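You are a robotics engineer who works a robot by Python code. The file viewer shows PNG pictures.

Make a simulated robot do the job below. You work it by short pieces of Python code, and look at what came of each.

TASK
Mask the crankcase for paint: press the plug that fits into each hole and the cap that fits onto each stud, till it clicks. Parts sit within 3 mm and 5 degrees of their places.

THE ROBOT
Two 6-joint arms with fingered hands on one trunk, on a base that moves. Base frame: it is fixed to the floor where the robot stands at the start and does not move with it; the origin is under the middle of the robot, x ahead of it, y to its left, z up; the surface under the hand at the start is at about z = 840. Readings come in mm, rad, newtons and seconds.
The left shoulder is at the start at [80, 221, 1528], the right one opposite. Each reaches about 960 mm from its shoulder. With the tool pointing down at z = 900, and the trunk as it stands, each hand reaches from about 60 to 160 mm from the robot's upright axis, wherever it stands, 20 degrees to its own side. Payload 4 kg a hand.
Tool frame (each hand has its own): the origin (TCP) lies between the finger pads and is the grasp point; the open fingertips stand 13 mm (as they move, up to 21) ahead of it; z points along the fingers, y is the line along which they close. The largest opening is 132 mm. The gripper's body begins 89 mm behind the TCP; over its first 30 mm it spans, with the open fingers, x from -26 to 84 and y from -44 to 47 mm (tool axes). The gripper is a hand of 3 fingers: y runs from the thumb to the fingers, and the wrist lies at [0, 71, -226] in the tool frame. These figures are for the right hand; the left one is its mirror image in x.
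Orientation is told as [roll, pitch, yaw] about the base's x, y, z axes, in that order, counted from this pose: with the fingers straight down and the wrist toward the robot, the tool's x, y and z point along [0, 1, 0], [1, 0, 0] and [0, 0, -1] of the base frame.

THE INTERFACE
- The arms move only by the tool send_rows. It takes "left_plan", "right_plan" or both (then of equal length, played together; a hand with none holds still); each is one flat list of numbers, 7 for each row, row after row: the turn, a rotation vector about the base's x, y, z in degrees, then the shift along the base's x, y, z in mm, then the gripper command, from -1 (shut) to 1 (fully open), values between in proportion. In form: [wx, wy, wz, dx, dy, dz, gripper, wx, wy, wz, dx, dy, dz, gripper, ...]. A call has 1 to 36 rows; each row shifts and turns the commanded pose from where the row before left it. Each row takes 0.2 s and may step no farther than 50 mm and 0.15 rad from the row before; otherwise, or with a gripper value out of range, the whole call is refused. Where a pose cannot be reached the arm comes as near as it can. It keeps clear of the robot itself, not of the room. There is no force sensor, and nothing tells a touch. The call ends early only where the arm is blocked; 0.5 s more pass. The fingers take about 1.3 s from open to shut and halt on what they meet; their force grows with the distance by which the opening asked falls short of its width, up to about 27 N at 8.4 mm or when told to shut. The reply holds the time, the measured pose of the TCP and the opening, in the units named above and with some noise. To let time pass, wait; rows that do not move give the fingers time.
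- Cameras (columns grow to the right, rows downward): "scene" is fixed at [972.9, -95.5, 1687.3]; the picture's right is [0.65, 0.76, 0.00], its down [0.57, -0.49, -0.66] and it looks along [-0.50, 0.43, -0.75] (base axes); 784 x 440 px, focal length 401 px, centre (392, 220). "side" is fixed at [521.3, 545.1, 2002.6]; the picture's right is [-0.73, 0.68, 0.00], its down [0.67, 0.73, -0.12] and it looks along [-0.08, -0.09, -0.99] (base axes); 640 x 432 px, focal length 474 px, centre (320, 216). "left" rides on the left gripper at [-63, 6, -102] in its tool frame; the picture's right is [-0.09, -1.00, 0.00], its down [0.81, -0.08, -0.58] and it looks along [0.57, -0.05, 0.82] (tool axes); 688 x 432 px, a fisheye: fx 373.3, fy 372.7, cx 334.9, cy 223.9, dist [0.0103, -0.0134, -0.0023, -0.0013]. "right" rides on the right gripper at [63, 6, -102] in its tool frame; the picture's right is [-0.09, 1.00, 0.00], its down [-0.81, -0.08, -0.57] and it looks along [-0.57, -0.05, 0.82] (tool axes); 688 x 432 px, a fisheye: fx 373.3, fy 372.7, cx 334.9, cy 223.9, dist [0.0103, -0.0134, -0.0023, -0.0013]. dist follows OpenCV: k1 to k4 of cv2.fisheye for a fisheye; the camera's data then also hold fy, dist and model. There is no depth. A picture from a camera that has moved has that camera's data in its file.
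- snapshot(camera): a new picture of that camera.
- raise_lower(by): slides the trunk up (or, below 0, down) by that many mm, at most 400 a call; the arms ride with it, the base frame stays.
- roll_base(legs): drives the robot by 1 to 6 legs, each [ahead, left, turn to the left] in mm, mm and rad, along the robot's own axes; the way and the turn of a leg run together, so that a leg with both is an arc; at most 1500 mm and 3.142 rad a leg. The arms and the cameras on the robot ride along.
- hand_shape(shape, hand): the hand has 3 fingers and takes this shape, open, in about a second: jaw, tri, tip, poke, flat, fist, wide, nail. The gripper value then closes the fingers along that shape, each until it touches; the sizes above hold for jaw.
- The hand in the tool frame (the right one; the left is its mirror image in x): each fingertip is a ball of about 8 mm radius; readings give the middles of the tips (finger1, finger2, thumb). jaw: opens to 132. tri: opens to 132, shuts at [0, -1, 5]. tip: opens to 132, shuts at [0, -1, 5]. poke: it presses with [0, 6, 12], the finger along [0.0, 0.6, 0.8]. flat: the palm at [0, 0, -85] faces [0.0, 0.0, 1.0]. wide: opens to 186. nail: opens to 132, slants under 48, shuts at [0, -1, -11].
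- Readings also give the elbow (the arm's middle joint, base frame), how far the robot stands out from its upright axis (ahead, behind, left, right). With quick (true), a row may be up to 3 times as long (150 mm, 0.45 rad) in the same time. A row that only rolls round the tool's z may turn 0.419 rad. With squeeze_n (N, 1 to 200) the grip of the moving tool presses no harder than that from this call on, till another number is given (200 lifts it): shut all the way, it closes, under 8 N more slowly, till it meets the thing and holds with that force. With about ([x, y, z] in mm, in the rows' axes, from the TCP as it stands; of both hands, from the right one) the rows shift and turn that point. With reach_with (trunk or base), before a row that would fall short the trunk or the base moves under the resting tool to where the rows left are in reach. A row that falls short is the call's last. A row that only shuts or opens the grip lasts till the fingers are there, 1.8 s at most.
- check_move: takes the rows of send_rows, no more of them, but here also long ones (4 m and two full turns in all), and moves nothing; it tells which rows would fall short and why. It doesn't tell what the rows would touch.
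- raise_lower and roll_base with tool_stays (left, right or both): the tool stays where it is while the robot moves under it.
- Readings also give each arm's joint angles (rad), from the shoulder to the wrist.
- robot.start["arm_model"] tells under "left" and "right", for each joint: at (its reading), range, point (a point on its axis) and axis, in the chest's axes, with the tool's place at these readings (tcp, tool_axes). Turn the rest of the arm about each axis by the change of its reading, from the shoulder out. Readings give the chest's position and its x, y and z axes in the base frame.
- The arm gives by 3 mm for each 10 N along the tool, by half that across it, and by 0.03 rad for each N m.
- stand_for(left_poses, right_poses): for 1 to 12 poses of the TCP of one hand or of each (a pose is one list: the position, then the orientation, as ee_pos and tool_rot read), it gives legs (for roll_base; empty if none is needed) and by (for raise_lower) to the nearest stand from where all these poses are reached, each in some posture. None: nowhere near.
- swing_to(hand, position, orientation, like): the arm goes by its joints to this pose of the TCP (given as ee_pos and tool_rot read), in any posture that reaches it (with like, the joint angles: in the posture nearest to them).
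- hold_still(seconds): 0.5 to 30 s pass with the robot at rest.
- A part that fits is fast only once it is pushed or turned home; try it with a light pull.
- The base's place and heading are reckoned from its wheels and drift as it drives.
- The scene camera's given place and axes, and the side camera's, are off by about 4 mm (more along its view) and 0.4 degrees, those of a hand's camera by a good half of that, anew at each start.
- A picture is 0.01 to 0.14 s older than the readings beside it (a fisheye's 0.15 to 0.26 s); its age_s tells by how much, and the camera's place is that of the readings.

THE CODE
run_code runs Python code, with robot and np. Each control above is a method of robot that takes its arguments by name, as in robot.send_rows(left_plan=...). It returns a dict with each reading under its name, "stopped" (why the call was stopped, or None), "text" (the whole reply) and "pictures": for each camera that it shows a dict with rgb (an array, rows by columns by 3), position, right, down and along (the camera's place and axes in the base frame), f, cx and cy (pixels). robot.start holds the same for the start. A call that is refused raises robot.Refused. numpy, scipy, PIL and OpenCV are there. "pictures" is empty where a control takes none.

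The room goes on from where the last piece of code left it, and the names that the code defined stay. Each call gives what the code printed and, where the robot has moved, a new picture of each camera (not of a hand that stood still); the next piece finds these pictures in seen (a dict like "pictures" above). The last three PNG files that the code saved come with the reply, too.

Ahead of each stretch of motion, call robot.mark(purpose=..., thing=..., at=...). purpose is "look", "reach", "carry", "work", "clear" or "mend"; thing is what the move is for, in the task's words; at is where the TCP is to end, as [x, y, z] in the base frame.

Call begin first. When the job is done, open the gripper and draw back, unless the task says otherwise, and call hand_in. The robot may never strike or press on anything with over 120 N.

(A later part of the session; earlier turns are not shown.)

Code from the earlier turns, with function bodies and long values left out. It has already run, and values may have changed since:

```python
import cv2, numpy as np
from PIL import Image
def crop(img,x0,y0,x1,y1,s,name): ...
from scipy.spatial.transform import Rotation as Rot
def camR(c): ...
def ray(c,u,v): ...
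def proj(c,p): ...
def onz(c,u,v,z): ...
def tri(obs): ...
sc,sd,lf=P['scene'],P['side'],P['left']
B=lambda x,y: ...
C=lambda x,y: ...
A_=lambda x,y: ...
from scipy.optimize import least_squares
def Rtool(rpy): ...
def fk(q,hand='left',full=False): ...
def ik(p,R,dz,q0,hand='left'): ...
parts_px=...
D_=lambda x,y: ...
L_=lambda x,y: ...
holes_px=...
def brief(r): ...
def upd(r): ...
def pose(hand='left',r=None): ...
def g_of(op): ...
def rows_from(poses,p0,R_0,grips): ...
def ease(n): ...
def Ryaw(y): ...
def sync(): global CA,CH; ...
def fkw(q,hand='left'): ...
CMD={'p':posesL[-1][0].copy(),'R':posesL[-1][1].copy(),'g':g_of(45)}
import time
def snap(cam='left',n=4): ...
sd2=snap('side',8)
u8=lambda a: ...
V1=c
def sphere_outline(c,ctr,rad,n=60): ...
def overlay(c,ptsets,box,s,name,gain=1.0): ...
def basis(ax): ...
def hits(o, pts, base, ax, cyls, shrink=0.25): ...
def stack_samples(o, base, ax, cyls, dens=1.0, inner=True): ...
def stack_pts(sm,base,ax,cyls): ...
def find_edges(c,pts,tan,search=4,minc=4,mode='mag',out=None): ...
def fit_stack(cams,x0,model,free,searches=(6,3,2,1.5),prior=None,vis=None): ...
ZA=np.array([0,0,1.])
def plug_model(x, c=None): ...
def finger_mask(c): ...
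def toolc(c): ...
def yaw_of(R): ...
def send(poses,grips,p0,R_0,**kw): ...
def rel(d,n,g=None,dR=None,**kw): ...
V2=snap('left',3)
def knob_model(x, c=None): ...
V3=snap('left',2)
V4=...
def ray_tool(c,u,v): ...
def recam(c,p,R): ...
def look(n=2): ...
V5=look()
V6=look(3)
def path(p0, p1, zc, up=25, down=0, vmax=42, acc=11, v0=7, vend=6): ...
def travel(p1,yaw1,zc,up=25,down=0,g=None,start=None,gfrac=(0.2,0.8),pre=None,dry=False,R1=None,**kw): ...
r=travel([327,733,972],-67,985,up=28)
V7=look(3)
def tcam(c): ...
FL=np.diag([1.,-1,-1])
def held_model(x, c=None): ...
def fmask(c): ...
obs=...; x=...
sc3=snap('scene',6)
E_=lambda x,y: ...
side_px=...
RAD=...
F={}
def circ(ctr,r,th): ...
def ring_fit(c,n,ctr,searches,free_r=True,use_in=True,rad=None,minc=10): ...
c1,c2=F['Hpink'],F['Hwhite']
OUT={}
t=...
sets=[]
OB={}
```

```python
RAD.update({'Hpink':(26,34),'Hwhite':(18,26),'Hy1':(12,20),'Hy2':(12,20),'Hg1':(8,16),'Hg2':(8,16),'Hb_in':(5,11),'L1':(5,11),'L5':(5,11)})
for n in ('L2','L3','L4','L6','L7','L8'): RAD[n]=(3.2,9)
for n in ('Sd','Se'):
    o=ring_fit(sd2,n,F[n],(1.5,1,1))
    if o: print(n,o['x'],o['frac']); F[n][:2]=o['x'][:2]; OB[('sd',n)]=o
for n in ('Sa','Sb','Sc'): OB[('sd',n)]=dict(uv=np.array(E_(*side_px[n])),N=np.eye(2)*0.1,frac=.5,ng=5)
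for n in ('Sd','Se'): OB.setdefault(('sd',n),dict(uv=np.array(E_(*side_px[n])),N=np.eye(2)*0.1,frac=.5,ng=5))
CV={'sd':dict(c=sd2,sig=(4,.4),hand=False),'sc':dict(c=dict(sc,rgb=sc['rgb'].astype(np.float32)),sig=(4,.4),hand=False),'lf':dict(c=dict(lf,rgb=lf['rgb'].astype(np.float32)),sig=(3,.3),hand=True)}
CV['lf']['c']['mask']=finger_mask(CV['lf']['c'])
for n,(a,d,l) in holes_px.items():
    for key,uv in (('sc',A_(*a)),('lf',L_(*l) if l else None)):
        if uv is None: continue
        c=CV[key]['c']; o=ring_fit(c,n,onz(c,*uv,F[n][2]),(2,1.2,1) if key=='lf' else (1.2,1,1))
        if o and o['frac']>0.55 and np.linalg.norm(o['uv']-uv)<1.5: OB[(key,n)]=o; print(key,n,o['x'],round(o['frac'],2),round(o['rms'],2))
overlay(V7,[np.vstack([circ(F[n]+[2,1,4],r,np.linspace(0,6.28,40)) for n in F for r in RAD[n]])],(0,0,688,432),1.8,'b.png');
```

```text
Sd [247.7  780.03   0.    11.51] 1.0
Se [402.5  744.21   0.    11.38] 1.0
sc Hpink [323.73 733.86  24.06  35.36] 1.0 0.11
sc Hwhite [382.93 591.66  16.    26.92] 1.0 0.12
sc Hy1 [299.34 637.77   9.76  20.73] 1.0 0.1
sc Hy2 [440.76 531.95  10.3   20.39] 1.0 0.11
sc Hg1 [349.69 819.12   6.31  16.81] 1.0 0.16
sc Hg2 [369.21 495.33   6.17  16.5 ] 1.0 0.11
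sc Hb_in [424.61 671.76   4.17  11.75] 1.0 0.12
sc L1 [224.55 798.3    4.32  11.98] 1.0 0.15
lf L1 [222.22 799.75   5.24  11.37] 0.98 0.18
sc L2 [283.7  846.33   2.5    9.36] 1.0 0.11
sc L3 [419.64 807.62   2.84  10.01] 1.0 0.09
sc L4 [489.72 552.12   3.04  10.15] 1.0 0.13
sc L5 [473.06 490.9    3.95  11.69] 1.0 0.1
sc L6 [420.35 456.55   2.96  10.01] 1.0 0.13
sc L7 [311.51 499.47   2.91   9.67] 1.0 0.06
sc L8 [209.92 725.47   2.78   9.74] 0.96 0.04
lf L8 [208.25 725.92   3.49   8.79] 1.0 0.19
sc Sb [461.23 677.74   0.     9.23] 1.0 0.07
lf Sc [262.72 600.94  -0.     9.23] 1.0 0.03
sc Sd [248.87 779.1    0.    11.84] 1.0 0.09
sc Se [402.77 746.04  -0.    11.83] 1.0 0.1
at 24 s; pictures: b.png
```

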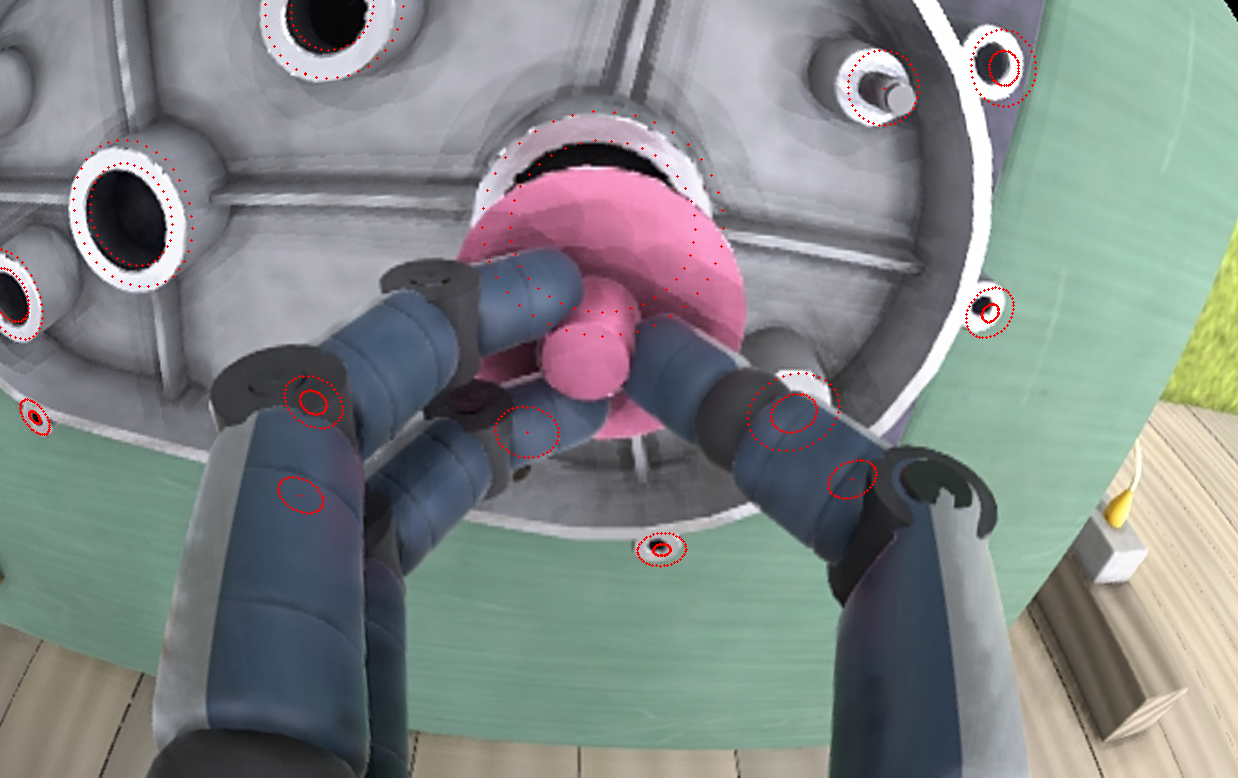

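```python
def polymask(polys,dil=5):
    m=np.zeros((432,688),np.uint8)
    for p in polys: cv2.fillPoly(m,[np.array(p,np.int32)],1)
    return cv2.dilate(m,np.ones((2*dil+1,2*dil+1),np.uint8))
M_SHUT=polymask([[(85,432),(92,300),(118,225),(120,200),(165,192),(212,165),(212,148),(250,142),(305,135),(330,150),(330,172),(340,225),(335,245),(292,262),(283,275),(260,285),(228,320),(228,432)],
 [(340,215),(345,180),(370,172),(415,200),(440,210),(492,247),(520,245),(555,275),(556,300),(572,432),(462,432),(462,330),(458,312),(408,270),(390,248)]])
M_OPEN=polymask([[(78,432),(80,300),(84,215),(130,195),(175,168),(175,152),(210,143),(275,133),(305,150),(305,175),(305,220),(290,240),(250,258),(245,272),(215,300),(220,432)],
 [(372,205),(380,182),(410,175),(470,208),(530,252),(560,255),(588,285),(582,320),(583,432),(475,432),(478,330),(420,262)]])
names=list(F)
GRP={n:(0 if (n[0]=='L' or n in('Sa','Sb','Sc')) else (1 if n[0]=='H' else 2)) for n in names}
BAS={'zg':np.array([897.,888,883]),'dm':np.zeros(6)}
def applyd(c,d):
    e=dict(c); e['position']=np.array(c['position'])+d[:3]; M=Rot.from_matrix(camR(c)).as_matrix()@Rot.from_rotvec(d[3:]/500).as_matrix().T
    e['right'],e['down'],e['along']=M; return e
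for k in CV: CV[k]['d']=np.zeros(6)
def cam_of(k): return applyd(CV[k]['c'],CV[k]['d'])
def run_ba(only=None,verbose=False):
    keys=[k for k in CV if (only is None or k==only)]
    per={k:[(names.index(n),o) for (kk,n),o in OB.items() if kk==k] for k in keys}
    pre={}
    for k in keys:
        ii=np.array([i for i,o in per[k]],int); uv=np.array([o['uv'] for i,o in per[k]]).reshape(-1,2)
        sg=0.3 if CV[k]['hand'] else 0.15
        W=np.array([np.linalg.cholesky(2*o['N']*min(1,o['frac']*1.2)**2+1e-4*np.eye(2)).T/sg for i,o in per[k]]).reshape(-1,2,2)
        pre[k]=(ii,uv,W)
    nF=len(names); g=np.array([GRP[n] for n in names])
    X=np.r_[np.array([F[n] for n in names]).ravel(),BAS['zg'],BAS['dm']]; nG=len(X)
    D=np.array([CV[k]['d'] for k in keys])
    def rv(k,X,d):
        Fp=X[:3*nF].reshape(-1,3); ii,uv,W=pre[k]; c=applyd(CV[k]['c'],d); sp,sr=CV[k]['sig']
        r1=np.einsum('nij,nj->ni',W,proj(c,Fp[ii])-uv).ravel() if len(ii) else np.zeros(0)
        dm=X[-6:]
        if CV[k]['hand']:
            R=toolc(CV[k]['c'])[1]
            r2=np.r_[(d[:3]-R@dm[:3])/sp,(d[3:]-R@dm[3:])/500/np.radians(sr)]
        else: r2=np.r_[d[:3]/sp,d[3:]/500/np.radians(sr)]
        return np.r_[r1,r2],len(r1)
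    def rg(X):
        Fp=X[:3*nF].reshape(-1,3); zg=X[3*nF:3*nF+3]
        return np.r_[(Fp[:,2]-zg[g])/np.array([0.05,0.5,0.3])[g],X[-6:-3]/2.0,X[-3:]/500/np.radians(.25)]
    for it in range(6):
        H=np.eye(nG+6*len(keys))*1e-6; b=np.zeros(len(H)); stats={}
        for j,k in enumerate(keys):
            r,n1=rv(k,X,D[j]); cols=[] if only else sorted(set((3*pre[k][0][:,None]+np.arange(3)).ravel().tolist()))+list(range(nG-6,nG))
            J=np.zeros((len(r),len(cols)+6))
            if not only:
                ii=pre[k][0]
                for a in range(3):
                    X2=X.copy(); X2[a:3*nF:3]+=1e-3; dr=(rv(k,X2,D[j])[0]-r)/1e-3
                    for m,i in enumerate(ii): J[2*m:2*m+2,cols.index(3*i+a)]=dr[2*m:2*m+2]
                if CV[k]['hand']:
                    R=toolc(CV[k]['c'])[1]; sp,sr=CV[k]['sig']; L=len(cols)
                    J[n1:n1+3,L-6:L-3]=-R/sp; J[n1+3:,L-3:L]=-R/500/np.radians(sr)
            for a in range(6):
                d2=D[j].copy(); d2[a]+=1e-3; J[:,len(cols)+a]=(rv(k,X,d2)[0]-r)/1e-3
            w=np.ones(len(r)); w[:n1]=1/(1+(r[:n1]/2)**2)
            cc=np.array(cols+list(range(nG+6*j,nG+6*j+6))); H[np.ix_(cc,cc)]+=J.T@(J*w[:,None]); b[cc]-=J.T@(w*r)
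            stats[k]=(n1//2,np.round(np.sqrt(np.mean(r[:n1]**2)),2) if n1 else 0)
        if not only:
            r=rg(X); J=np.zeros((len(r),nG))
            for a in range(nG):
                X2=X.copy(); X2[a]+=1e-3; J[:,a]=(rg(X2)-r)/1e-3
            H[:nG,:nG]+=J.T@J; b[:nG]-=J.T@r
        dx=np.linalg.solve(H,b); X=X+dx[:nG]; D=D+dx[nG:].reshape(-1,6)
        if np.abs(dx).max()<0.01: break
    for j,k in enumerate(keys): CV[k]['d']=D[j]
    if not only:
        for i,n in enumerate(names): F[n]=X[3*i:3*i+3].copy()
        BAS['zg']=X[3*nF:3*nF+3]; BAS['dm']=X[-6:]
    if verbose:
        for k in keys[-verbose:]: print(k,stats[k],CV[k]['d'])
        print('zg',BAS['zg'],'dm',BAS['dm'])
FILLED=set()
def avgcam(c):
    p,R=toolc(c); p2,R2=c['rd']
    return recam(c,(p+p2)/2,Rot.from_matrix([R,R2]).mean().as_matrix())
def add_view(key,c,mask,first=(6,3,1.5),skip=(),init=None,verbose=False,full=True):
    c=avgcam(c); c['mask']=mask; R=toolc(c)[1]
    CV[key]=dict(c=c,sig=(0.8,0.2),hand=True,d=np.r_[R@BAS['dm'][:3],R@BAS['dm'][3:]] if init is None else init)
    for ses in (first,(2,1.2,1.2)):
        cc=cam_of(key)
        for n in names:
            OB.pop((key,n),None)
            if n in skip: continue
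            uv=proj(cc,F[n])
            if not(-15<uv[0]<700 and -15<uv[1]<445): continue
            if (F[n]-cc['position'])@cc['along']<0: continue
            o=ring_fit(cc,n,F[n],ses,free_r=False,use_in=n not in FILLED)
            if o and o['frac']>0.3 and o['rms']<0.4 and o['ng']>10: OB[(key,n)]=o
        run_ba(only=key)
    if full: run_ba()
    cc=cam_of(key)
    if verbose:
        for n in names:
            if (key,n) in OB: o=OB[(key,n)]; print('  ',n,o['uv']-proj(cc,F[n]),round(o['frac'],2),round(o['rms'],2))
    print(key,'n',sum(1 for k,n in OB if k==key),'d',CV[key]['d'],'zg',BAS['zg'])
    return cc
c=CV['lf']['c']; c['mask']=polymask([[(510,200),(535,188),(560,205),(610,290),(600,432),(480,432)]])
for n,(a,d,l) in holes_px.items():
    if l is None: continue
    uv=L_(*l); o=ring_fit(c,n,onz(c,*uv,F[n][2]),(2,1.2,1))
    if o and o['frac']>0.5 and np.linalg.norm(o['uv']-uv)<2.5: OB[('lf',n)]=o; print(n,o['x'],round(o['frac'],2),round(o['rms'],2))
run_ba(verbose=3)
def held_mask(t,base,ax,cy,dil=4):
    m=np.zeros((432,688),np.uint8); a,b,ax=basis(ax); th=np.linspace(0,2*np.pi,40)
    for r_,z0,z1 in cy:
        pts=np.vstack([base+z*ax+r_*(np.outer(np.cos(th),a)+np.outer(np.sin(th),b)) for z in (z0,z1)])
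        cv2.fillConvexPoly(m,cv2.convexHull(np.round(proj(t,pts)).astype(np.int32)),1)
    return cv2.dilate(m,np.ones((2*dil+1,2*dil+1),np.uint8))
t=tcam(V7); t['mask']=fmask(V7)
xh,obs,e=fit_stack([t],[-3.3,-1.4,-16,29,2,7.8,19.5,-.03,-.07],held_model,[0,1,2,6,7,8]); print(xh)
cc=add_view('v7',V7,M_SHUT|held_mask(t,*held_model(xh)),verbose=True)
run_ba(verbose=4)
for n in names: print(n,F[n])
def show(cc,name='b.png',box=(0,0,688,432),s=1.8,extra=[]):
    overlay(cc,[np.vstack([circ(F[n],r,np.linspace(0,6.28,int(20+2*r))) for n in F for r in RAD[n] if (F[n]-cc['position'])@cc['along']>0])]+extra,box,s,name)
show(cam_of('v7'))
```

```text
Hpink [323.56 732.21  26.41  34.48] 1.0 0.23
Hy1 [298.85 636.55  12.11  20.04] 1.0 0.18
Hg1 [349.47 819.37   8.11  16.35] 0.94 0.22
Hb_in [424.69 671.65   5.67  10.81] 1.0 0.21
L1 [222.16 799.75   5.25  11.29] 0.89 0.19
L3 [419.94 808.04   3.43   9.05] 1.0 0.17
L8 [208.25 725.92   3.49   8.79] 1.0 0.19
Sa [360.19 850.76   0.     7.97] 1.0 0.07
Sb [461.7  677.71   0.     9.29] 1.0 0.1
Sc [262.72 600.94  -0.     9.23] 1.0 0.03
Sd [246.81 780.06   0.    11.5 ] 0.79 0.09
Se [403.1  745.21   0.    11.65] 1.0 0.1
sd (20, np.float64(0.37)) [-0.08  0.3  -0.88  0.15 -0.84  1.47]
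sc (18, np.float64(0.55)) [ 1.31 -0.56 -0.63  0.32  2.01 -0.86]
lf (12, np.float64(0.26)) [-1.    0.21  1.23 -0.73 -0.02 -1.58]
zg [900.48 893.07 888.23] dm [ 0.06 -0.31 -0.38 -0.   -0.3   0.65]
[ -3.43  -1.45 -15.61  29.     2.     7.8   20.8   -0.04  -0.07]
   Hpink [-0.83  0.21] 0.31 0.29
   Hwhite [-0.14  0.06] 0.99 0.3
   Hy1 [ 0.38 -0.01] 0.52 0.29
   Hy2 [ 0.16 -0.17] 0.53 0.3
   L1 [ 0.06 -0.13] 1.0 0.26
   L2 [-0.01 -0.05] 0.96 0.33
   L3 [-0.1  -0.06] 1.0 0.21
   L4 [0.06 0.15] 1.0 0.22
   Sd [0.04 0.1 ] 1.0 0.18
v7 n 9 d [-0.72 -0.3   0.69  1.33  0.83 -2.09] zg [900.91 893.57 888.93]
sd (20, np.float64(0.36)) [ 0.98  0.29 -1.41  0.1  -0.83  1.46]
sc (18, np.float64(0.57)) [ 1.93 -0.19 -1.    0.39  2.   -0.86]
lf (12, np.float64(0.27)) [ 0.24 -0.15  0.76 -0.31  0.64 -1.7 ]
v7 (9, np.float64(0.4)) [-0.72 -0.3   0.69  1.33  0.83 -2.09]
zg [900.91 893.57 888.93] dm [-0.65  0.01 -0.6   0.88 -0.18  1.37]
Hpink [327.67 730.64 894.31]
Hwhite [386.54 588.96 894.39]
Hy1 [301.69 636.95 893.04]
Hy2 [443.05 530.57 893.22]
Hg1 [352.74 816.79 893.55]
Hg2 [371.48 494.43 893.38]
Hb_in [426.1  670.98 893.07]
L1 [225.5  798.71 900.9 ]
L2 [285.53 846.38 900.91]
L3 [421.55 806.26 900.91]
L4 [491.52 551.15 900.91]
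L5 [474.28 490.21 900.91]
L6 [421.81 456.62 900.91]
L7 [312.65 499.53 900.91]
L8 [211.33 725.75 900.91]
Sa [362.48 848.77 900.91]
Sb [462.55 677.05 900.9 ]
Sc [264.77 601.65 900.91]
Sd [251.79 778.15 888.92]
Se [405.55 743.22 888.95]
at 24 s; pictures: b.png
```

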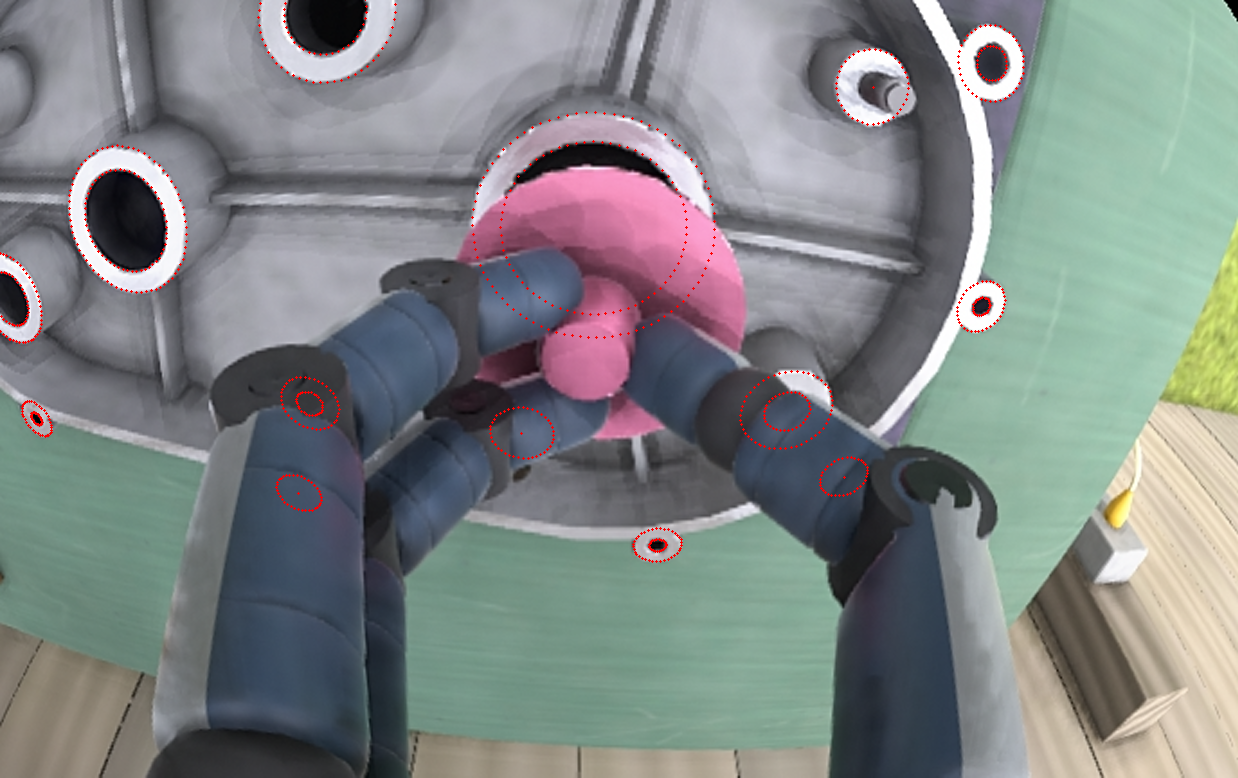

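```python
sdc=dict(cam_of('sd'),rgb=sd['rgb'].astype(np.float32)); scc=dict(cam_of('sc'))
def kind(n): return n.rstrip('0123456789')
DIM={'pink':(29,1.5,7.8,18.5),'white':(21,1.5,7.8,18.5),'ye':(15,1.5,6,18.5),'pur':(13,1.5,6,18.5),'gr':(11.5,1.5,5.5,18.5),'blue':(8.5,1.5,5,18.5),'red':(6.5,1.5,5,18.5)}
PP={}
for n,(b,c_) in parts_px.items():
    p,e=tri([(scc,*B(*b)),(sdc,*C(*c_))]); PP[n]=p
    if kind(n) in DIM:
        x,obs,e2=fit_stack([sdc],[p[0],p[1],860.5,*DIM[kind(n)]],plug_model,[0,1,3],searches=(1.5,1,1),vis=lambda sm,pts:sm[:,0]==0)
        print(n,p,e,x[:4])
    else: print(n,p,e)
for V_ in (V2,V5,V6):
    t=tcam(V_); t['mask']=fmask(V_); up=FL@toolc(V_)[1].T@ZA
    x,obs,e=fit_stack([t],[-2,0,-17 if V_ is not V2 else -36,29,1.5,7.8,19,up[0],up[1]],held_model,[0,1,2,4,5,6]); print(x,round(e,2))
t=tcam(V7); t['mask']=fmask(V7)
x,obs,e=fit_stack([t],[*xh[:3],*x[3:7],-.03,-.07],held_model,[0,1,2,7,8]); print(x,np.degrees(x[7:]),e)
overlay(t,[stack_pts(obs[0][1],*held_model(x))[0]],(230,70,440,260),6,'a.png');
```

```text
red1 [584.29 313.58 875.35] [np.float64(0.12), np.float64(0.12)] [583.16 313.7  860.5    6.34]
red2 [631.14 331.33 876.63] [np.float64(0.02), np.float64(0.02)] [630.88 332.91 860.5    7.52]
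red3 [667.29 237.75 878.62] [np.float64(0.29), np.float64(0.27)] [667.99 237.58 860.5    8.53]
red4 [684.96 191.71 878.53] [np.float64(0.15), np.float64(0.13)] [686.   192.12 860.5    7.18]
red5 [593.18 155.89 878.31] [np.float64(0.18), np.float64(0.17)] [592.92 155.19 860.5    7.15]
red6 [610.5  109.58 878.66] [np.float64(0.02), np.float64(0.02)] [609.92 110.07 860.5    7.66]
blue1 [648.27 285.61 875.9 ] [np.float64(0.06), np.float64(0.06)] [649.5  285.21 860.5    9.45]
blue2 [574.47 203.65 876.22] [np.float64(0.27), np.float64(0.27)] [574.44 202.52 860.5    9.32]
blue3 [674.49  82.17 877.26] [np.float64(0.08), np.float64(0.07)] [674.92  81.06 860.5    9.48]
or1 [595.92 269.52 884.18] [np.float64(0.01), np.float64(0.01)]
or2 [738.92 158.26 885.37] [np.float64(0.12), np.float64(0.1)]
blk1 [823.12 198.1  882.02] [np.float64(0.01), np.float64(0.01)]
blk2 [805.76 168.69 882.55] [np.float64(0.06), np.float64(0.05)]
blk3 [812.02 143.28 882.89] [np.float64(0.1), np.float64(0.08)]
gr1 [690.71 343.68 877.47] [np.float64(0.03), np.float64(0.03)] [691.3  343.34 860.5   11.38]
gr2 [751.23 201.83 878.63] [np.float64(0.3), np.float64(0.27)] [751.03 202.74 860.5   12.58]
ye1 [722.97 277.19 876.84] [np.float64(0.14), np.float64(0.13)] [723.12 276.58 860.5   15.82]
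ye2 [848.83 159.49 878.49] [np.float64(0.0), np.float64(0.0)] [848.59 159.45 860.5   15.62]
pur [778.3  132.16 880.27] [np.float64(0.19), np.float64(0.16)] [778.63 132.16 860.5   13.9 ]
white [814.24 246.64 880.59] [np.float64(0.14), np.float64(0.12)] [814.15 246.96 860.5   21.82]
pink [766.49 356.92 878.64] [np.float64(0.14), np.float64(0.14)] [766.3  356.91 860.5   29.66]
[ -1.49  -1.86 -35.62  29.     0.8    7.51  18.7    0.01  -0.  ] 0.25
[ -3.25  -1.07 -15.33  29.     0.33   7.57  18.3    0.     0.  ] 0.23
[ -3.41  -0.95 -14.85  29.     0.13   7.57  18.08   0.01   0.  ] 0.25
[ -3.83  -1.6  -13.44  29.     0.13   7.57  18.08  -0.04  -0.08] [-2.49 -4.58] 0.3842915554351055
at 24 s; pictures: a.png
```

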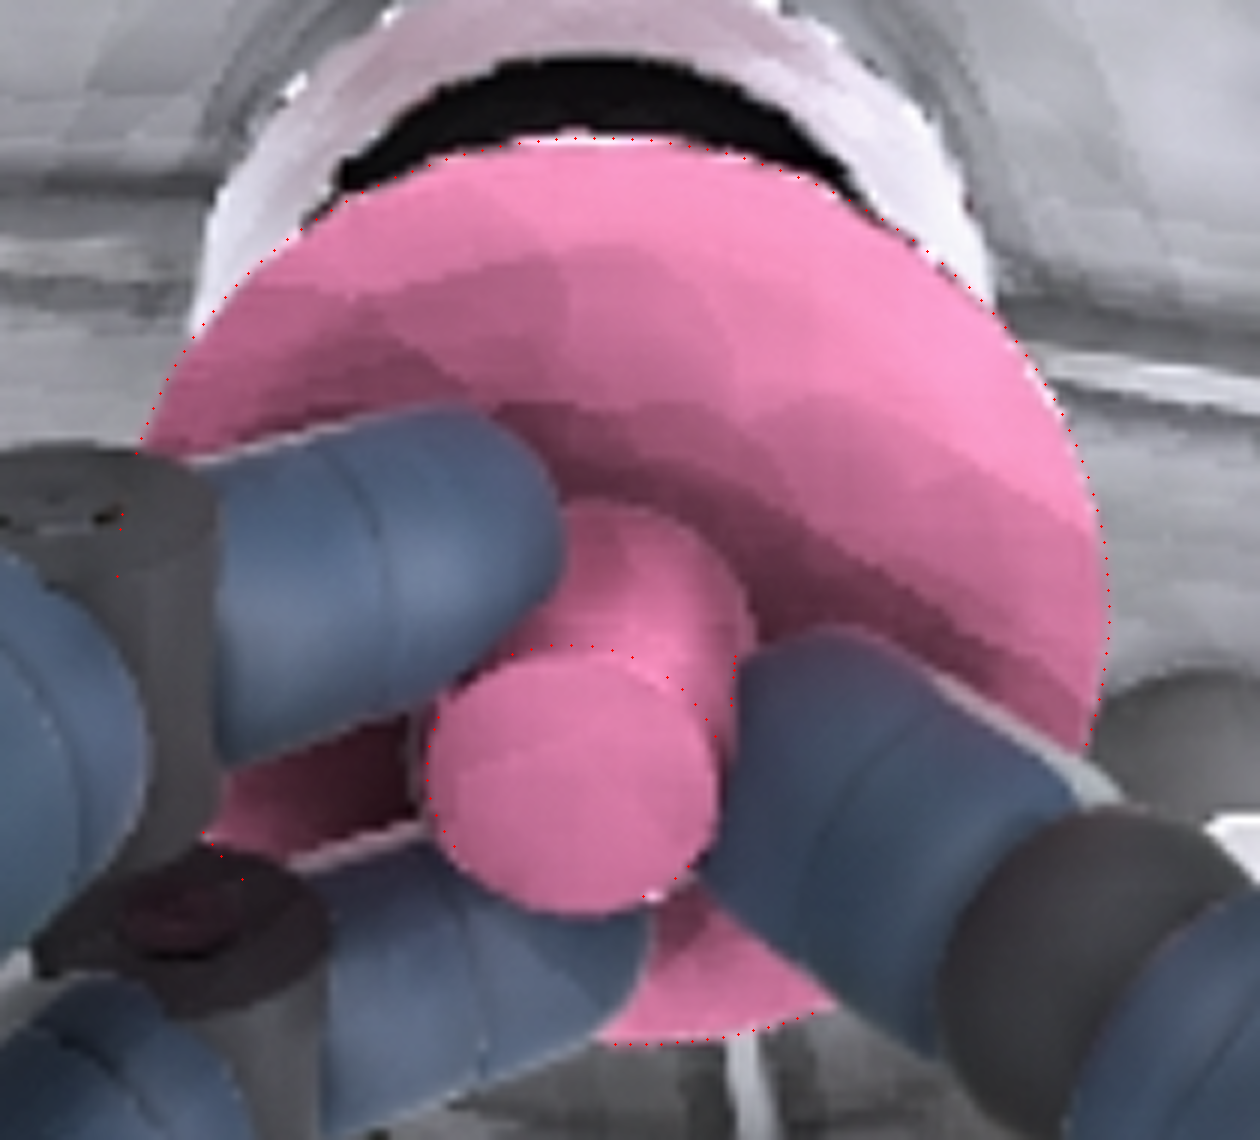

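```python
def tile(ims,name,cols=3):
    h=max(i.shape[0] for i in ims);w=max(i.shape[1] for i in ims)
    rows=(len(ims)+cols-1)//cols; o=np.zeros((rows*h,cols*w,3),np.uint8)
    for k,i in enumerate(ims): o[k//cols*h:k//cols*h+i.shape[0],k%cols*w:k%cols*w+i.shape[1]]=i
    Image.fromarray(o).save(name)
def zoom(c,u,v,half,s,sets=[],gain=1):
    u=int(np.clip(u,half,c['rgb'].shape[1]-half));v=int(np.clip(v,half,c['rgb'].shape[0]-half))
    return overlay(c,sets,(u-half,v-half,u+half,v+half),s,None,gain)
tile([zoom(V2,190,35,35,6),zoom(V2,42,52,35,6),zoom(V1,85,110,35,6),zoom(V5,110,195,42,5),zoom(V5,60,325,52,4),zoom(V1,205,320,35,6)],'a.png')
sc3=snap('scene',6); tile([zoom(sc3,482,310,22,10),zoom(sc3,440,380,22,10)],'b.png',2)
```

```text
at 24 s; pictures: a.png, b.png
```

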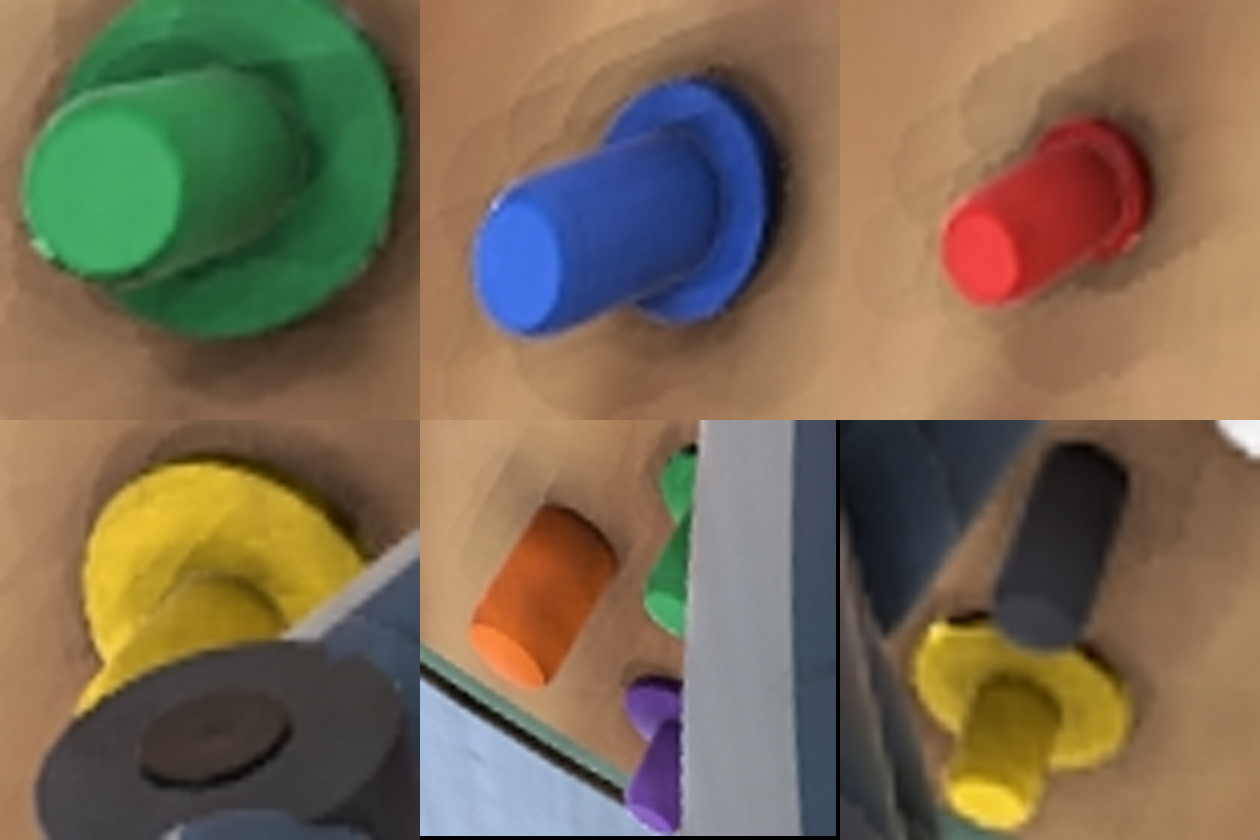

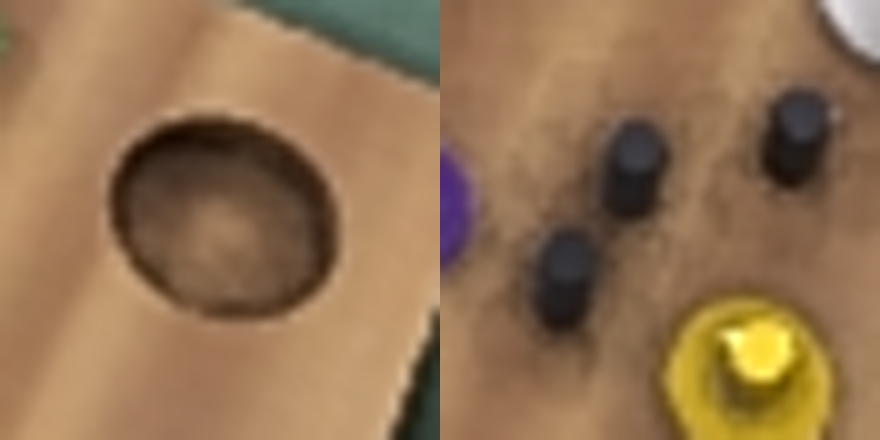

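```python
from scipy.sparse import lil_matrix
KD={'pink':[30,8.5,18.5],'white':[22,8.5,18.5],'ye':[16,6.8,18.5],'pur':[14,6.5,18.5],'gr':[12,6.3,18.5],'blue':[9.3,5.8,18.5],'red':[7.2,5.3,18.5],'or':[0,8.3,24.5],'blk':[0,6,23]}
CHF=0.9
def cyl_of(dim):
    rf,rb,h=dim
    return [(max(rf,0.01),-2,0),(rb,0 if rf>0 else -2,h-CHF),(rb-CHF,h-CHF,h)]
def part_samples(o,base,ax,dim,near_flange=True,dens=1.5):
    a,b,ax=basis(ax); v=o-base; ph=np.arctan2(v@b,v@a); D=np.hypot(v@a,v@b); rf,rb,h=dim; out=[]
    def ths(r): return np.linspace(-np.pi,np.pi,int(np.clip(2*np.pi*r*dens,24,140)),endpoint=False)
    if rf>0:
        out+=[(0,ph+t,1,0) for t in ths(rf) if near_flange or abs(t)>1.25]
    out+=[(1,ph+t,1,0) for t in ths(rb) if abs(t)>1.5]
    out+=[(2,ph+t,1,0) for t in ths(rb) if abs(t)<1.1]
    if D>rb*2:
        al=np.arccos(rb/D)
        for f in np.linspace(0.12,0.92,int(h*dens*0.6)): out+=[(1,ph+al,f,1),(1,ph-al,f,1)]
        if rf==0: out+=[(1,ph+t,0,0) for t in ths(rb) if abs(t)<al]
    return np.array(out)
def part_edges(c,base,ax,k,dim,se,capfoot=True):
    o=np.array(c['position']); cy=cyl_of(dim)
    sm=part_samples(o,base,ax,dim,near_flange=k in('pink','white','ye'))
    if not capfoot: sm=sm[~((sm[:,0]==1)&(sm[:,2]==0))]
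    pts,tan=stack_pts(sm,base,ax,cy)
    v=(sm[:,0]>0)|~hits(o,pts,base,ax,cy[1:],shrink=-0.6)
    m,nr,ok,mk=find_edges(c,pts,tan,se,minc=3); ok&=v
    return sm[ok],m[ok],nr[ok],len(sm)
BP={n:PP[n][:2].copy() for n in PP}; BZ={'z':860.0}
BV={}
def bcam(k): return applyd(BV[k]['c'],BV[k]['d'])
def add_bview(key,c,mask,present,hand=True):
    if hand: c=avgcam(c)
    c=dict(c); c['mask']=mask
    R=toolc(c)[1]
    BV[key]=dict(c=c,hand=hand,d=np.r_[R@BAS['dm'][:3],R@BAS['dm'][3:]] if hand else np.zeros(6),present=list(present),obs={})
def b_edges(key,se):
    c=bcam(key); BV[key]['obs']={}
    for n in BV[key]['present']:
        base=np.r_[BP[n],BZ['z']]; uv=proj(c,base+[0,0,8])
        if not(-10<uv[0]<c['rgb'].shape[1]+10 and -10<uv[1]<c['rgb'].shape[0]+10) or (base-c['position'])@c['along']<0: continue
        sm,m,nr,N=part_edges(c,base,ZA,kind(n),KD[kind(n)],se if BV[key]['hand'] else min(se,1.2))
        if len(sm)>0.3*N: BV[key]['obs'][n]=(sm,m,nr)
def b_solve(keys,model=True,xy=None,fs=0.4):
    kinds=list(KD); pn=list(BP)
    X=np.r_[np.array([BP[n] for n in pn]).ravel(),np.array([KD[k] for k in kinds]).ravel(),BZ['z'],np.array([BV[k]['d'] for k in keys]).ravel()]
    X0=X.copy(); iK=2*len(pn); iZ=iK+3*len(kinds); iV=iZ+1
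    for it in range(8):
        H=np.zeros((len(X),len(X))); b=np.zeros(len(X)); med=[]
        for j,k in enumerate(keys):
            V_=BV[k]; d=X[iV+6*j:iV+6*j+6]; c=applyd(V_['c'],d); cs=[applyd(V_['c'],d+1e-3*np.eye(6)[a]) for a in range(6)]
            for n,(sm,m,nr) in V_['obs'].items():
                i=pn.index(n); q=kinds.index(kind(n)); cols=[2*i,2*i+1,iZ,iK+3*q,iK+3*q+1,iK+3*q+2]
                def pts_(y): return stack_pts(sm,y[:3],ZA,cyl_of([y[3] if X0[cols[3]]>0 else 0,y[4],y[5]]))[0]
                y=X[cols]; P_=pts_(y); f=lambda c,P_:((proj(c,P_)-m)*nr).sum(1); r=f(c,P_)
                J=np.stack([(f(c,pts_(y+1e-3*np.eye(6)[a]))-r)/1e-3 for a in range(6)]+[(f(cc,P_)-r)/1e-3 for cc in cs],1)
                if not V_['hand']: J[:,3:6]*=0; 
                w=1/(1+(r/fs)**2)/(0.3**2)*(0.12 if V_['hand'] else 0.12)
                cc=np.array(cols+list(range(iV+6*j,iV+6*j+6))); H[np.ix_(cc,cc)]+=J.T@(J*w[:,None]); b[cc]-=J.T@(w*r); med.append(np.median(np.abs(r)))
            R=toolc(V_['c'])[1]; d0=np.r_[R@BAS['dm'][:3],R@BAS['dm'][3:]] if V_['hand'] else np.zeros(6)
            sg=np.r_[[0.8]*3,[500*np.radians(.2)]*3] if V_['hand'] else np.r_[[3]*3,[500*np.radians(.2)]*3]
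            ii=np.arange(iV+6*j,iV+6*j+6); H[ii,ii]+=1/sg**2; b[ii]-=(d-d0)/sg**2
        pr=np.r_[[1/2.**2]*iK,[1/1.**2]*(iZ-iK),1/3.**2] if model else np.r_[[1e6]*iV]
        if xy:
            for n,sg in xy.items(): pr[2*pn.index(n):2*pn.index(n)+2]=1/sg**2
        ii=np.arange(iV); H[ii,ii]+=pr; b[ii]-=pr*(X-X0)[:iV]
        dx=np.linalg.solve(H,b); X=X+dx
        if np.abs(dx).max()<0.02: break
    for i,n in enumerate(pn): BP[n]=X[2*i:2*i+2].copy()
    for q,k in enumerate(kinds): KD[k]=[X[iK+3*q] if KD[k][0]>0 else 0,X[iK+3*q+1],X[iK+3*q+2]]
    BZ['z']=X[iZ]
    for j,k in enumerate(keys): BV[k]['d']=X[iV+6*j:iV+6*j+6].copy()
    return np.median(med)
allp=list(BP)
add_bview('sd',sdc,np.zeros((432,640),np.uint8),allp,hand=False)
add_bview('sc',dict(scc,rgb=scc['rgb']),np.zeros((440,784),np.uint8),allp,hand=False)
for k,V_,M in (('v1',V1,M_OPEN),('v2',V2,M_OPEN),('v3',V3,M_OPEN),('v5',V5,M_OPEN)):
    add_bview(k,V_,M|finger_mask(V_),allp)
t0=time.time()
hk=['v1','v2','v3','v5']
for se in (8,5):
    for k in hk: b_edges(k,se)
    print(b_solve(hk,model=False,fs=2))
for se in (3,2,1.5):
    for k in BV: b_edges(k,se)
    print(b_solve(list(BV),fs=0.6 if se>2 else 0.4),BZ,time.time()-t0)
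for k in BV: print(k,BV[k]['d'],list(BV[k]['obs']) if BV[k]['hand'] else '',toolc(bcam(k))[0])
print({k:np.round(v,2).tolist() for k,v in KD.items()})
def bshow(k,name,box=(0,0,480,400),s=2.5):
    c=bcam(k); overlay(c,[np.vstack([stack_pts(o[0],np.r_[BP[n],BZ['z']],ZA,cyl_of(KD[kind(n)]))[0] for n,o in BV[k]['obs'].items()])],box,s,name)
bshow('v2','a.png');bshow('v5','b.png')
```

```text
0.9953674476872486
0.6838462711966244
0.19681062246165643 {'z': np.float64(859.2134751555423)} 8.781521320343018
0.17862517268487765 {'z': np.float64(859.4243546399231)} 12.259035348892212
0.17485445172712016 {'z': np.float64(859.4654583665503)} 14.922717571258545
sd [ 1.19  2.32  1.49 -0.53 -0.02 -0.49]  [ 510.16  532.45 1884.44]
sc [ 2.93  0.93  1.44 -1.05  1.13 -0.71]  [ 914.24  -40.41 1601.7 ]
v1 [-0.   -0.    0.    2.46  0.8  -1.32] ['red3', 'red4', 'blue1', 'blue3', 'gr1', 'ye1', 'white', 'pink'] [761.93 351.86 947.53]
v2 [-1.09  0.71  2.92  1.84  0.9  -2.3 ] ['red3', 'red4', 'blue1', 'or2', 'gr1', 'ye1', 'white', 'pink'] [768.36 359.12 898.77]
v3 [-0.71  0.34 -0.    1.65 -0.38 -1.44] ['blue1', 'or2', 'gr1', 'gr2', 'ye1', 'pur', 'pink'] [769.55 356.89 875.74]
v5 [-1.39  0.51 -0.74  1.23  0.31 -1.44] ['blue1', 'or2', 'gr1', 'gr2', 'ye1', 'pur', 'pink'] [769.29 357.44 878.3 ]
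{'pink': [29.94, 8.74, 18.19], 'white': [21.93, 8.66, 18.68], 'ye': [15.99, 6.55, 18.95], 'pur': [14.04, 5.67, 19.32], 'gr': [11.97, 5.81, 19.34], 'blue': [9.49, 5.73, 19.0], 'red': [7.43, 5.61, 19.03], 'or': [0.0, 8.13, 23.27], 'blk': [0.0, 6.0, 23.0]}
at 24 s; pictures: a.png, b.png
```

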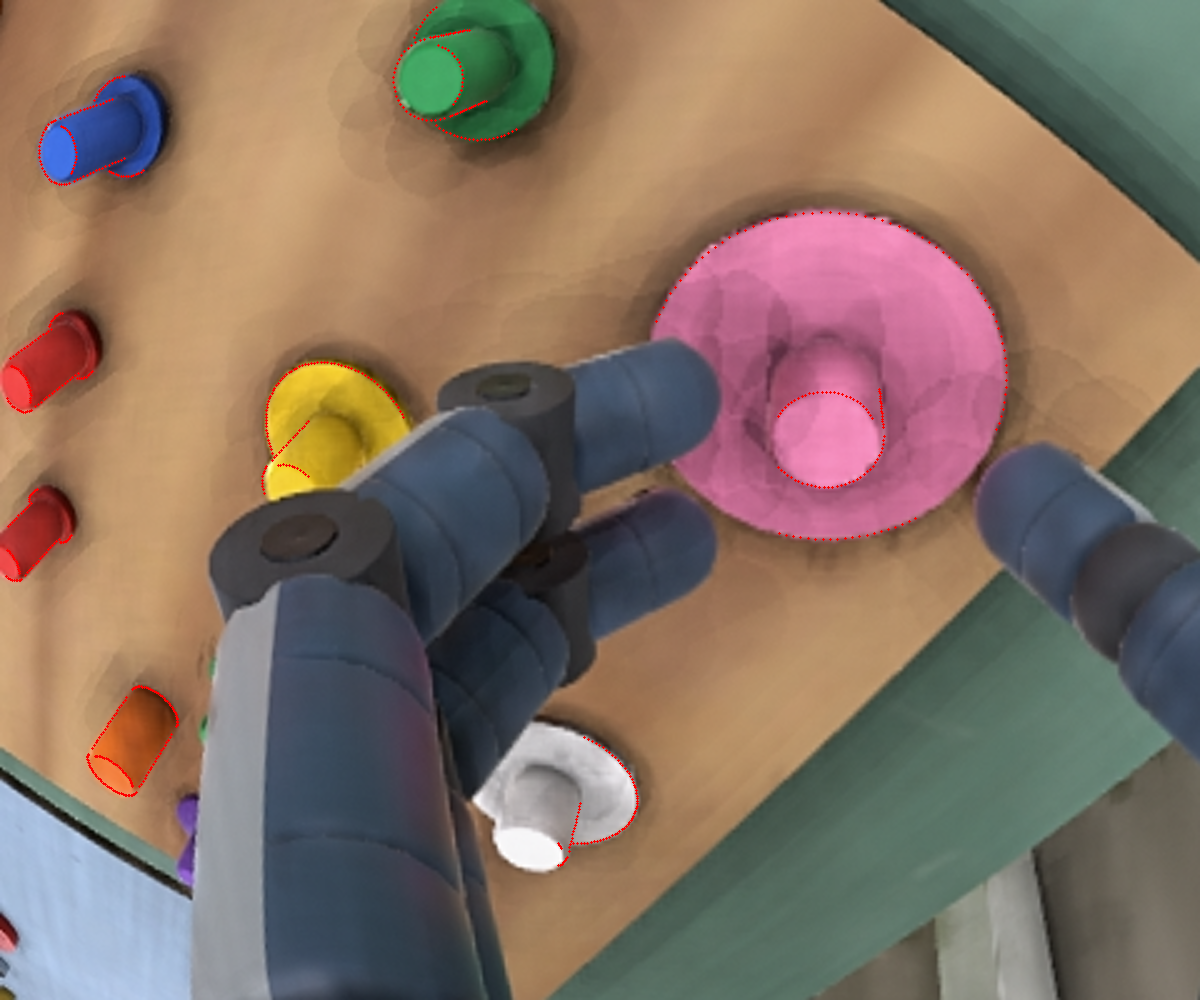

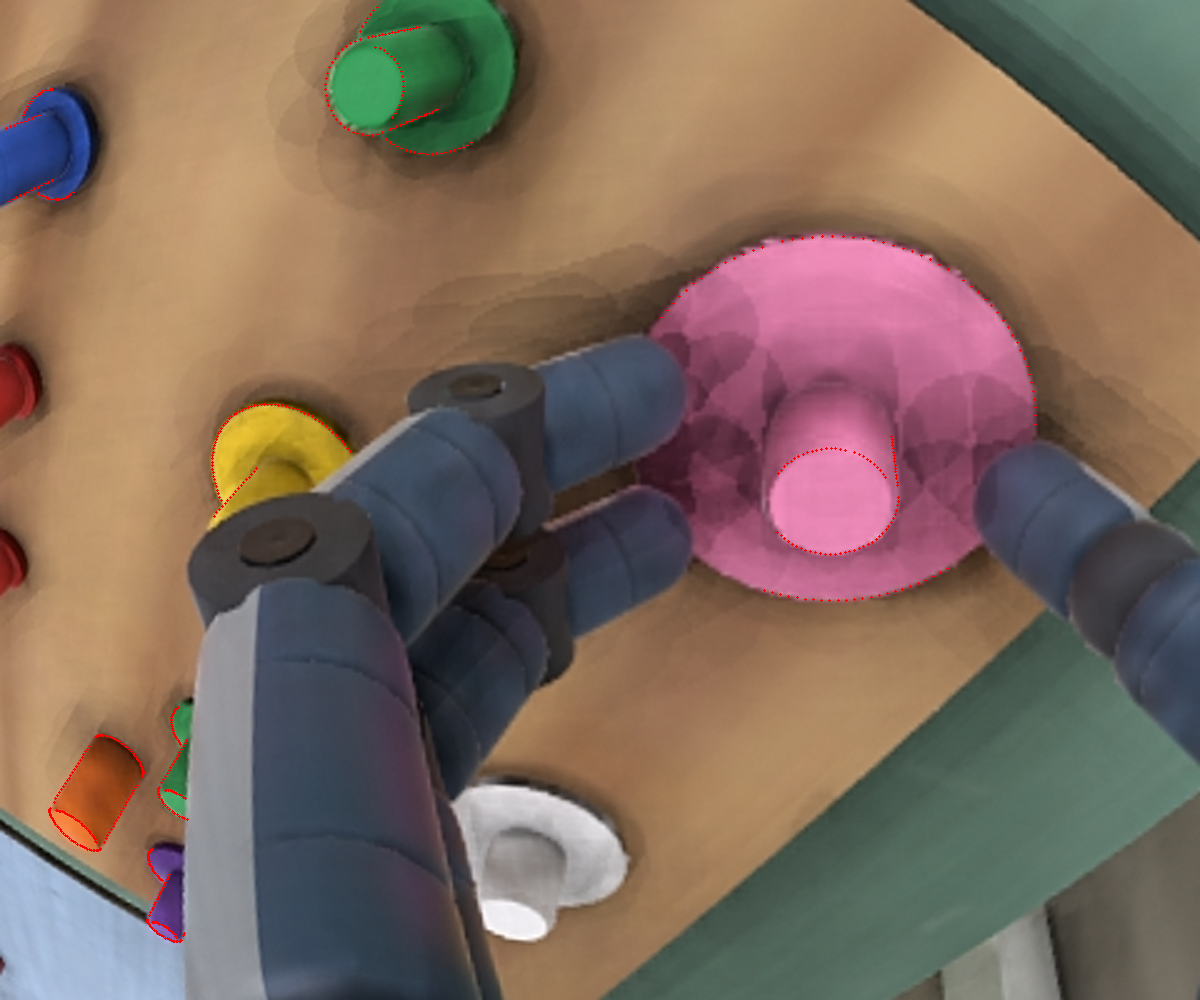

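```python
KD.update({'pink':[30,8.75,18.5],'white':[22,8.7,18.7],'ye':[16,6.55,19],'pur':[14,5.7,19],'gr':[12,5.75,19],'blue':[9.5,5.7,19],'red':[7.45,5.65,19]})
def fit_held(c,k,x0,sig=(3,3,3,.15,.15),searches=(7,4,2,1.5),mask=None,prior0=None):
    t=tcam(c); t['mask']=fmask(c) if mask is None else mask
    x=np.array(x0,float); p0=np.array(x0 if prior0 is None else prior0,float); cy=cyl_of(KD[k])
    for se in searches:
        sm,m,nr,N=part_edges(t,x[:3],np.r_[x[3:],1],k,KD[k],se,capfoot=False)
        def f(y): return np.r_[((proj(t,stack_pts(sm,y[:3],np.r_[y[3:],1],cy)[0])-m)*nr).sum(1)]
        fs=0.4 if se<3 else 1.2
        def ff(y):
            r=f(y); return np.r_[np.sign(r)*fs*np.sqrt(np.log1p((r/fs)**2)),(y-p0)/np.array(sig)*0.9]
        res=least_squares(ff,x,x_scale=[1,1,1,.05,.05]); x=res.x
    r=f(x); cov=np.linalg.inv(res.jac.T@res.jac)*0.9**2
    return dict(x=x,t=t,pts=stack_pts(sm,x[:3],np.r_[x[3:],1],cy)[0],m=m,med=np.median(np.abs(r)),frac=(np.abs(r)<0.7).sum()/N,sd=np.sqrt(np.diag(cov)),k=k)
def hp(h): print('held',h['x'][:3],'tilt',np.degrees(h['x'][3:]),'med %.2f frac %.2f'%(h['med'],h['frac']),'sd',h['sd'][:3],np.degrees(h['sd'][3:]))
for V_ in (V4,V5,V6): hp(fit_held(V_,'pink',[-1,-1,-18.5,0,0]))
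H=fit_held(V7,'pink',[-1.5,-1.5,-18.5,-.04,-.08]); hp(H)
V7b=look(3); H=fit_held(V7b,'pink',H['x']); hp(H)
cc=add_view('v7',V7b,M_SHUT|held_mask(H['t'],H['x'][:3],np.r_[H['x'][3:],1],cyl_of(KD['pink'])))
def part_world(cc,h):
    p,R=toolc(cc); ax=np.r_[h['x'][3:],1]; ax/=np.linalg.norm(ax)
    return p+R@FL@h['x'][:3],R@FL@ax
print(part_world(cc,H),F['Hpink'],toolc(cc)[0])
overlay(H['t'],[H['pts']],(230,70,440,260),6,'a.png');
```

```text
held [ -2.64   0.47 -17.22] tilt [-0.11  0.31] med 0.27 frac 0.64 sd [0.1  0.06 0.18] [0.19 0.28]
held [ -1.17  -0.89 -19.27] tilt [-0.38  0.49] med 0.27 frac 0.71 sd [0.1  0.05 0.18] [0.2  0.23]
held [ -1.25  -0.72 -19.08] tilt [-0.25  0.52] med 0.30 frac 0.57 sd [0.11 0.06 0.19] [0.22 0.27]
held [ -1.94  -1.63 -16.74] tilt [-1.5  -4.98] med 0.41 frac 0.34 sd [0.13 0.08 0.25] [0.29 0.33]
held [ -1.91  -1.61 -16.77] tilt [-1.51 -5.04] med 0.43 frac 0.35 sd [0.14 0.08 0.26] [0.29 0.34]
v7 n 8 d [-0.68 -0.34  0.66  1.49  0.99 -2.09] zg [900.81 893.42 888.84]
(array([323.74, 729.37, 953.45]), array([ 0.01, -0.09,  1.  ])) [327.42 730.86 893.97] [324.96 731.53 970.22]
at 24 s; pictures: a.png
```

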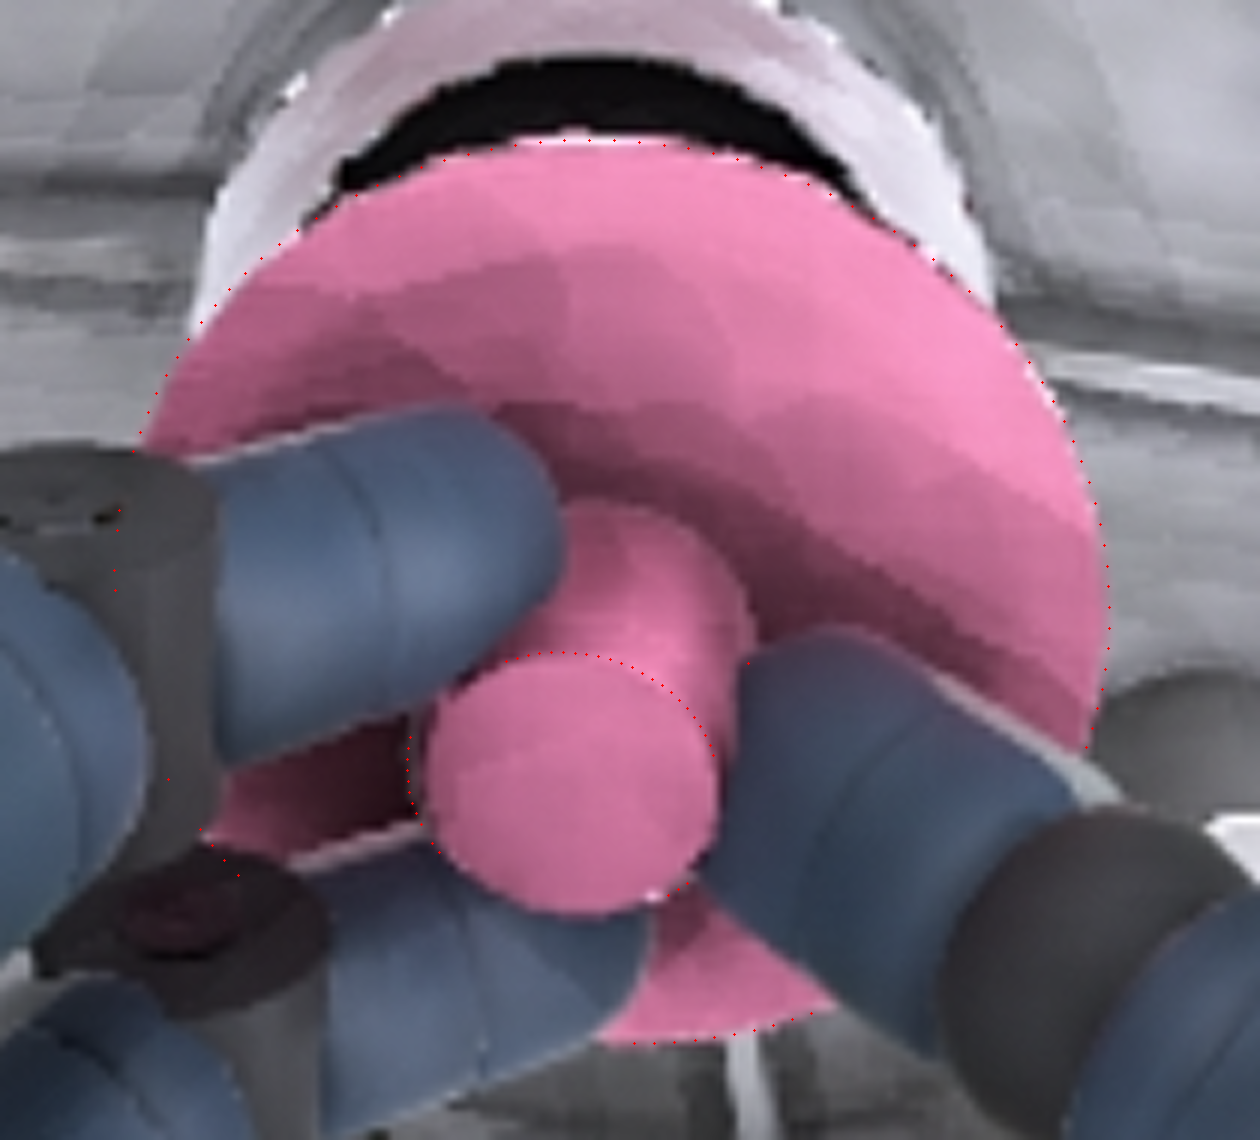

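```python
def part_edges(c,base,ax,k,dim,se,capfoot=True):
    o=np.array(c['position']); cy=cyl_of(dim)
    sm=part_samples(o,base,ax,dim,near_flange=(k in('pink','white','ye')) and capfoot)
    if not capfoot: sm=sm[~((sm[:,0]==1)&(sm[:,2]==0))]
    pts,tan=stack_pts(sm,base,ax,cy)
    v=(sm[:,0]>0)|~hits(o,pts,base,ax,cy[1:],shrink=-0.6)
    m,nr,ok,mk=find_edges(c,pts,tan,se,minc=3); ok&=v
    return sm[ok],m[ok],nr[ok],len(sm)
def fm2(c):
    m=fmask(c); m|=polymask([[(212,148),(250,142),(266,150),(266,205),(215,215)],[(240,215),(285,212),(285,275),(240,275)],[(388,215),(415,203),(440,212),(436,245),(408,262),(390,248)]],2); return m
ims=[]
for V_,x0 in ((V6,[-1.2,-.7,-19,0,0]),(V7b,[-1,-1.6,-19,0,-.08])):
    H=fit_held(V_,'pink',x0,mask=fm2(V_),searches=(4,2,1.5)); hp(H); ims.append(overlay(H['t'],[H['pts'],H['m']],(240,80,430,255),3.6,None))
tile(ims,'a.png',2)
```

```text
held [ -0.52  -0.39 -20.23] tilt [-0.32 -0.32] med 0.24 frac 0.49 sd [0.38 0.15 0.58] [0.25 0.44]
held [ -1.22  -1.47 -17.7 ] tilt [-1.6  -5.37] med 0.22 frac 0.29 sd [0.29 0.11 0.43] [0.3 0.4]
at 24 s; pictures: a.png
```

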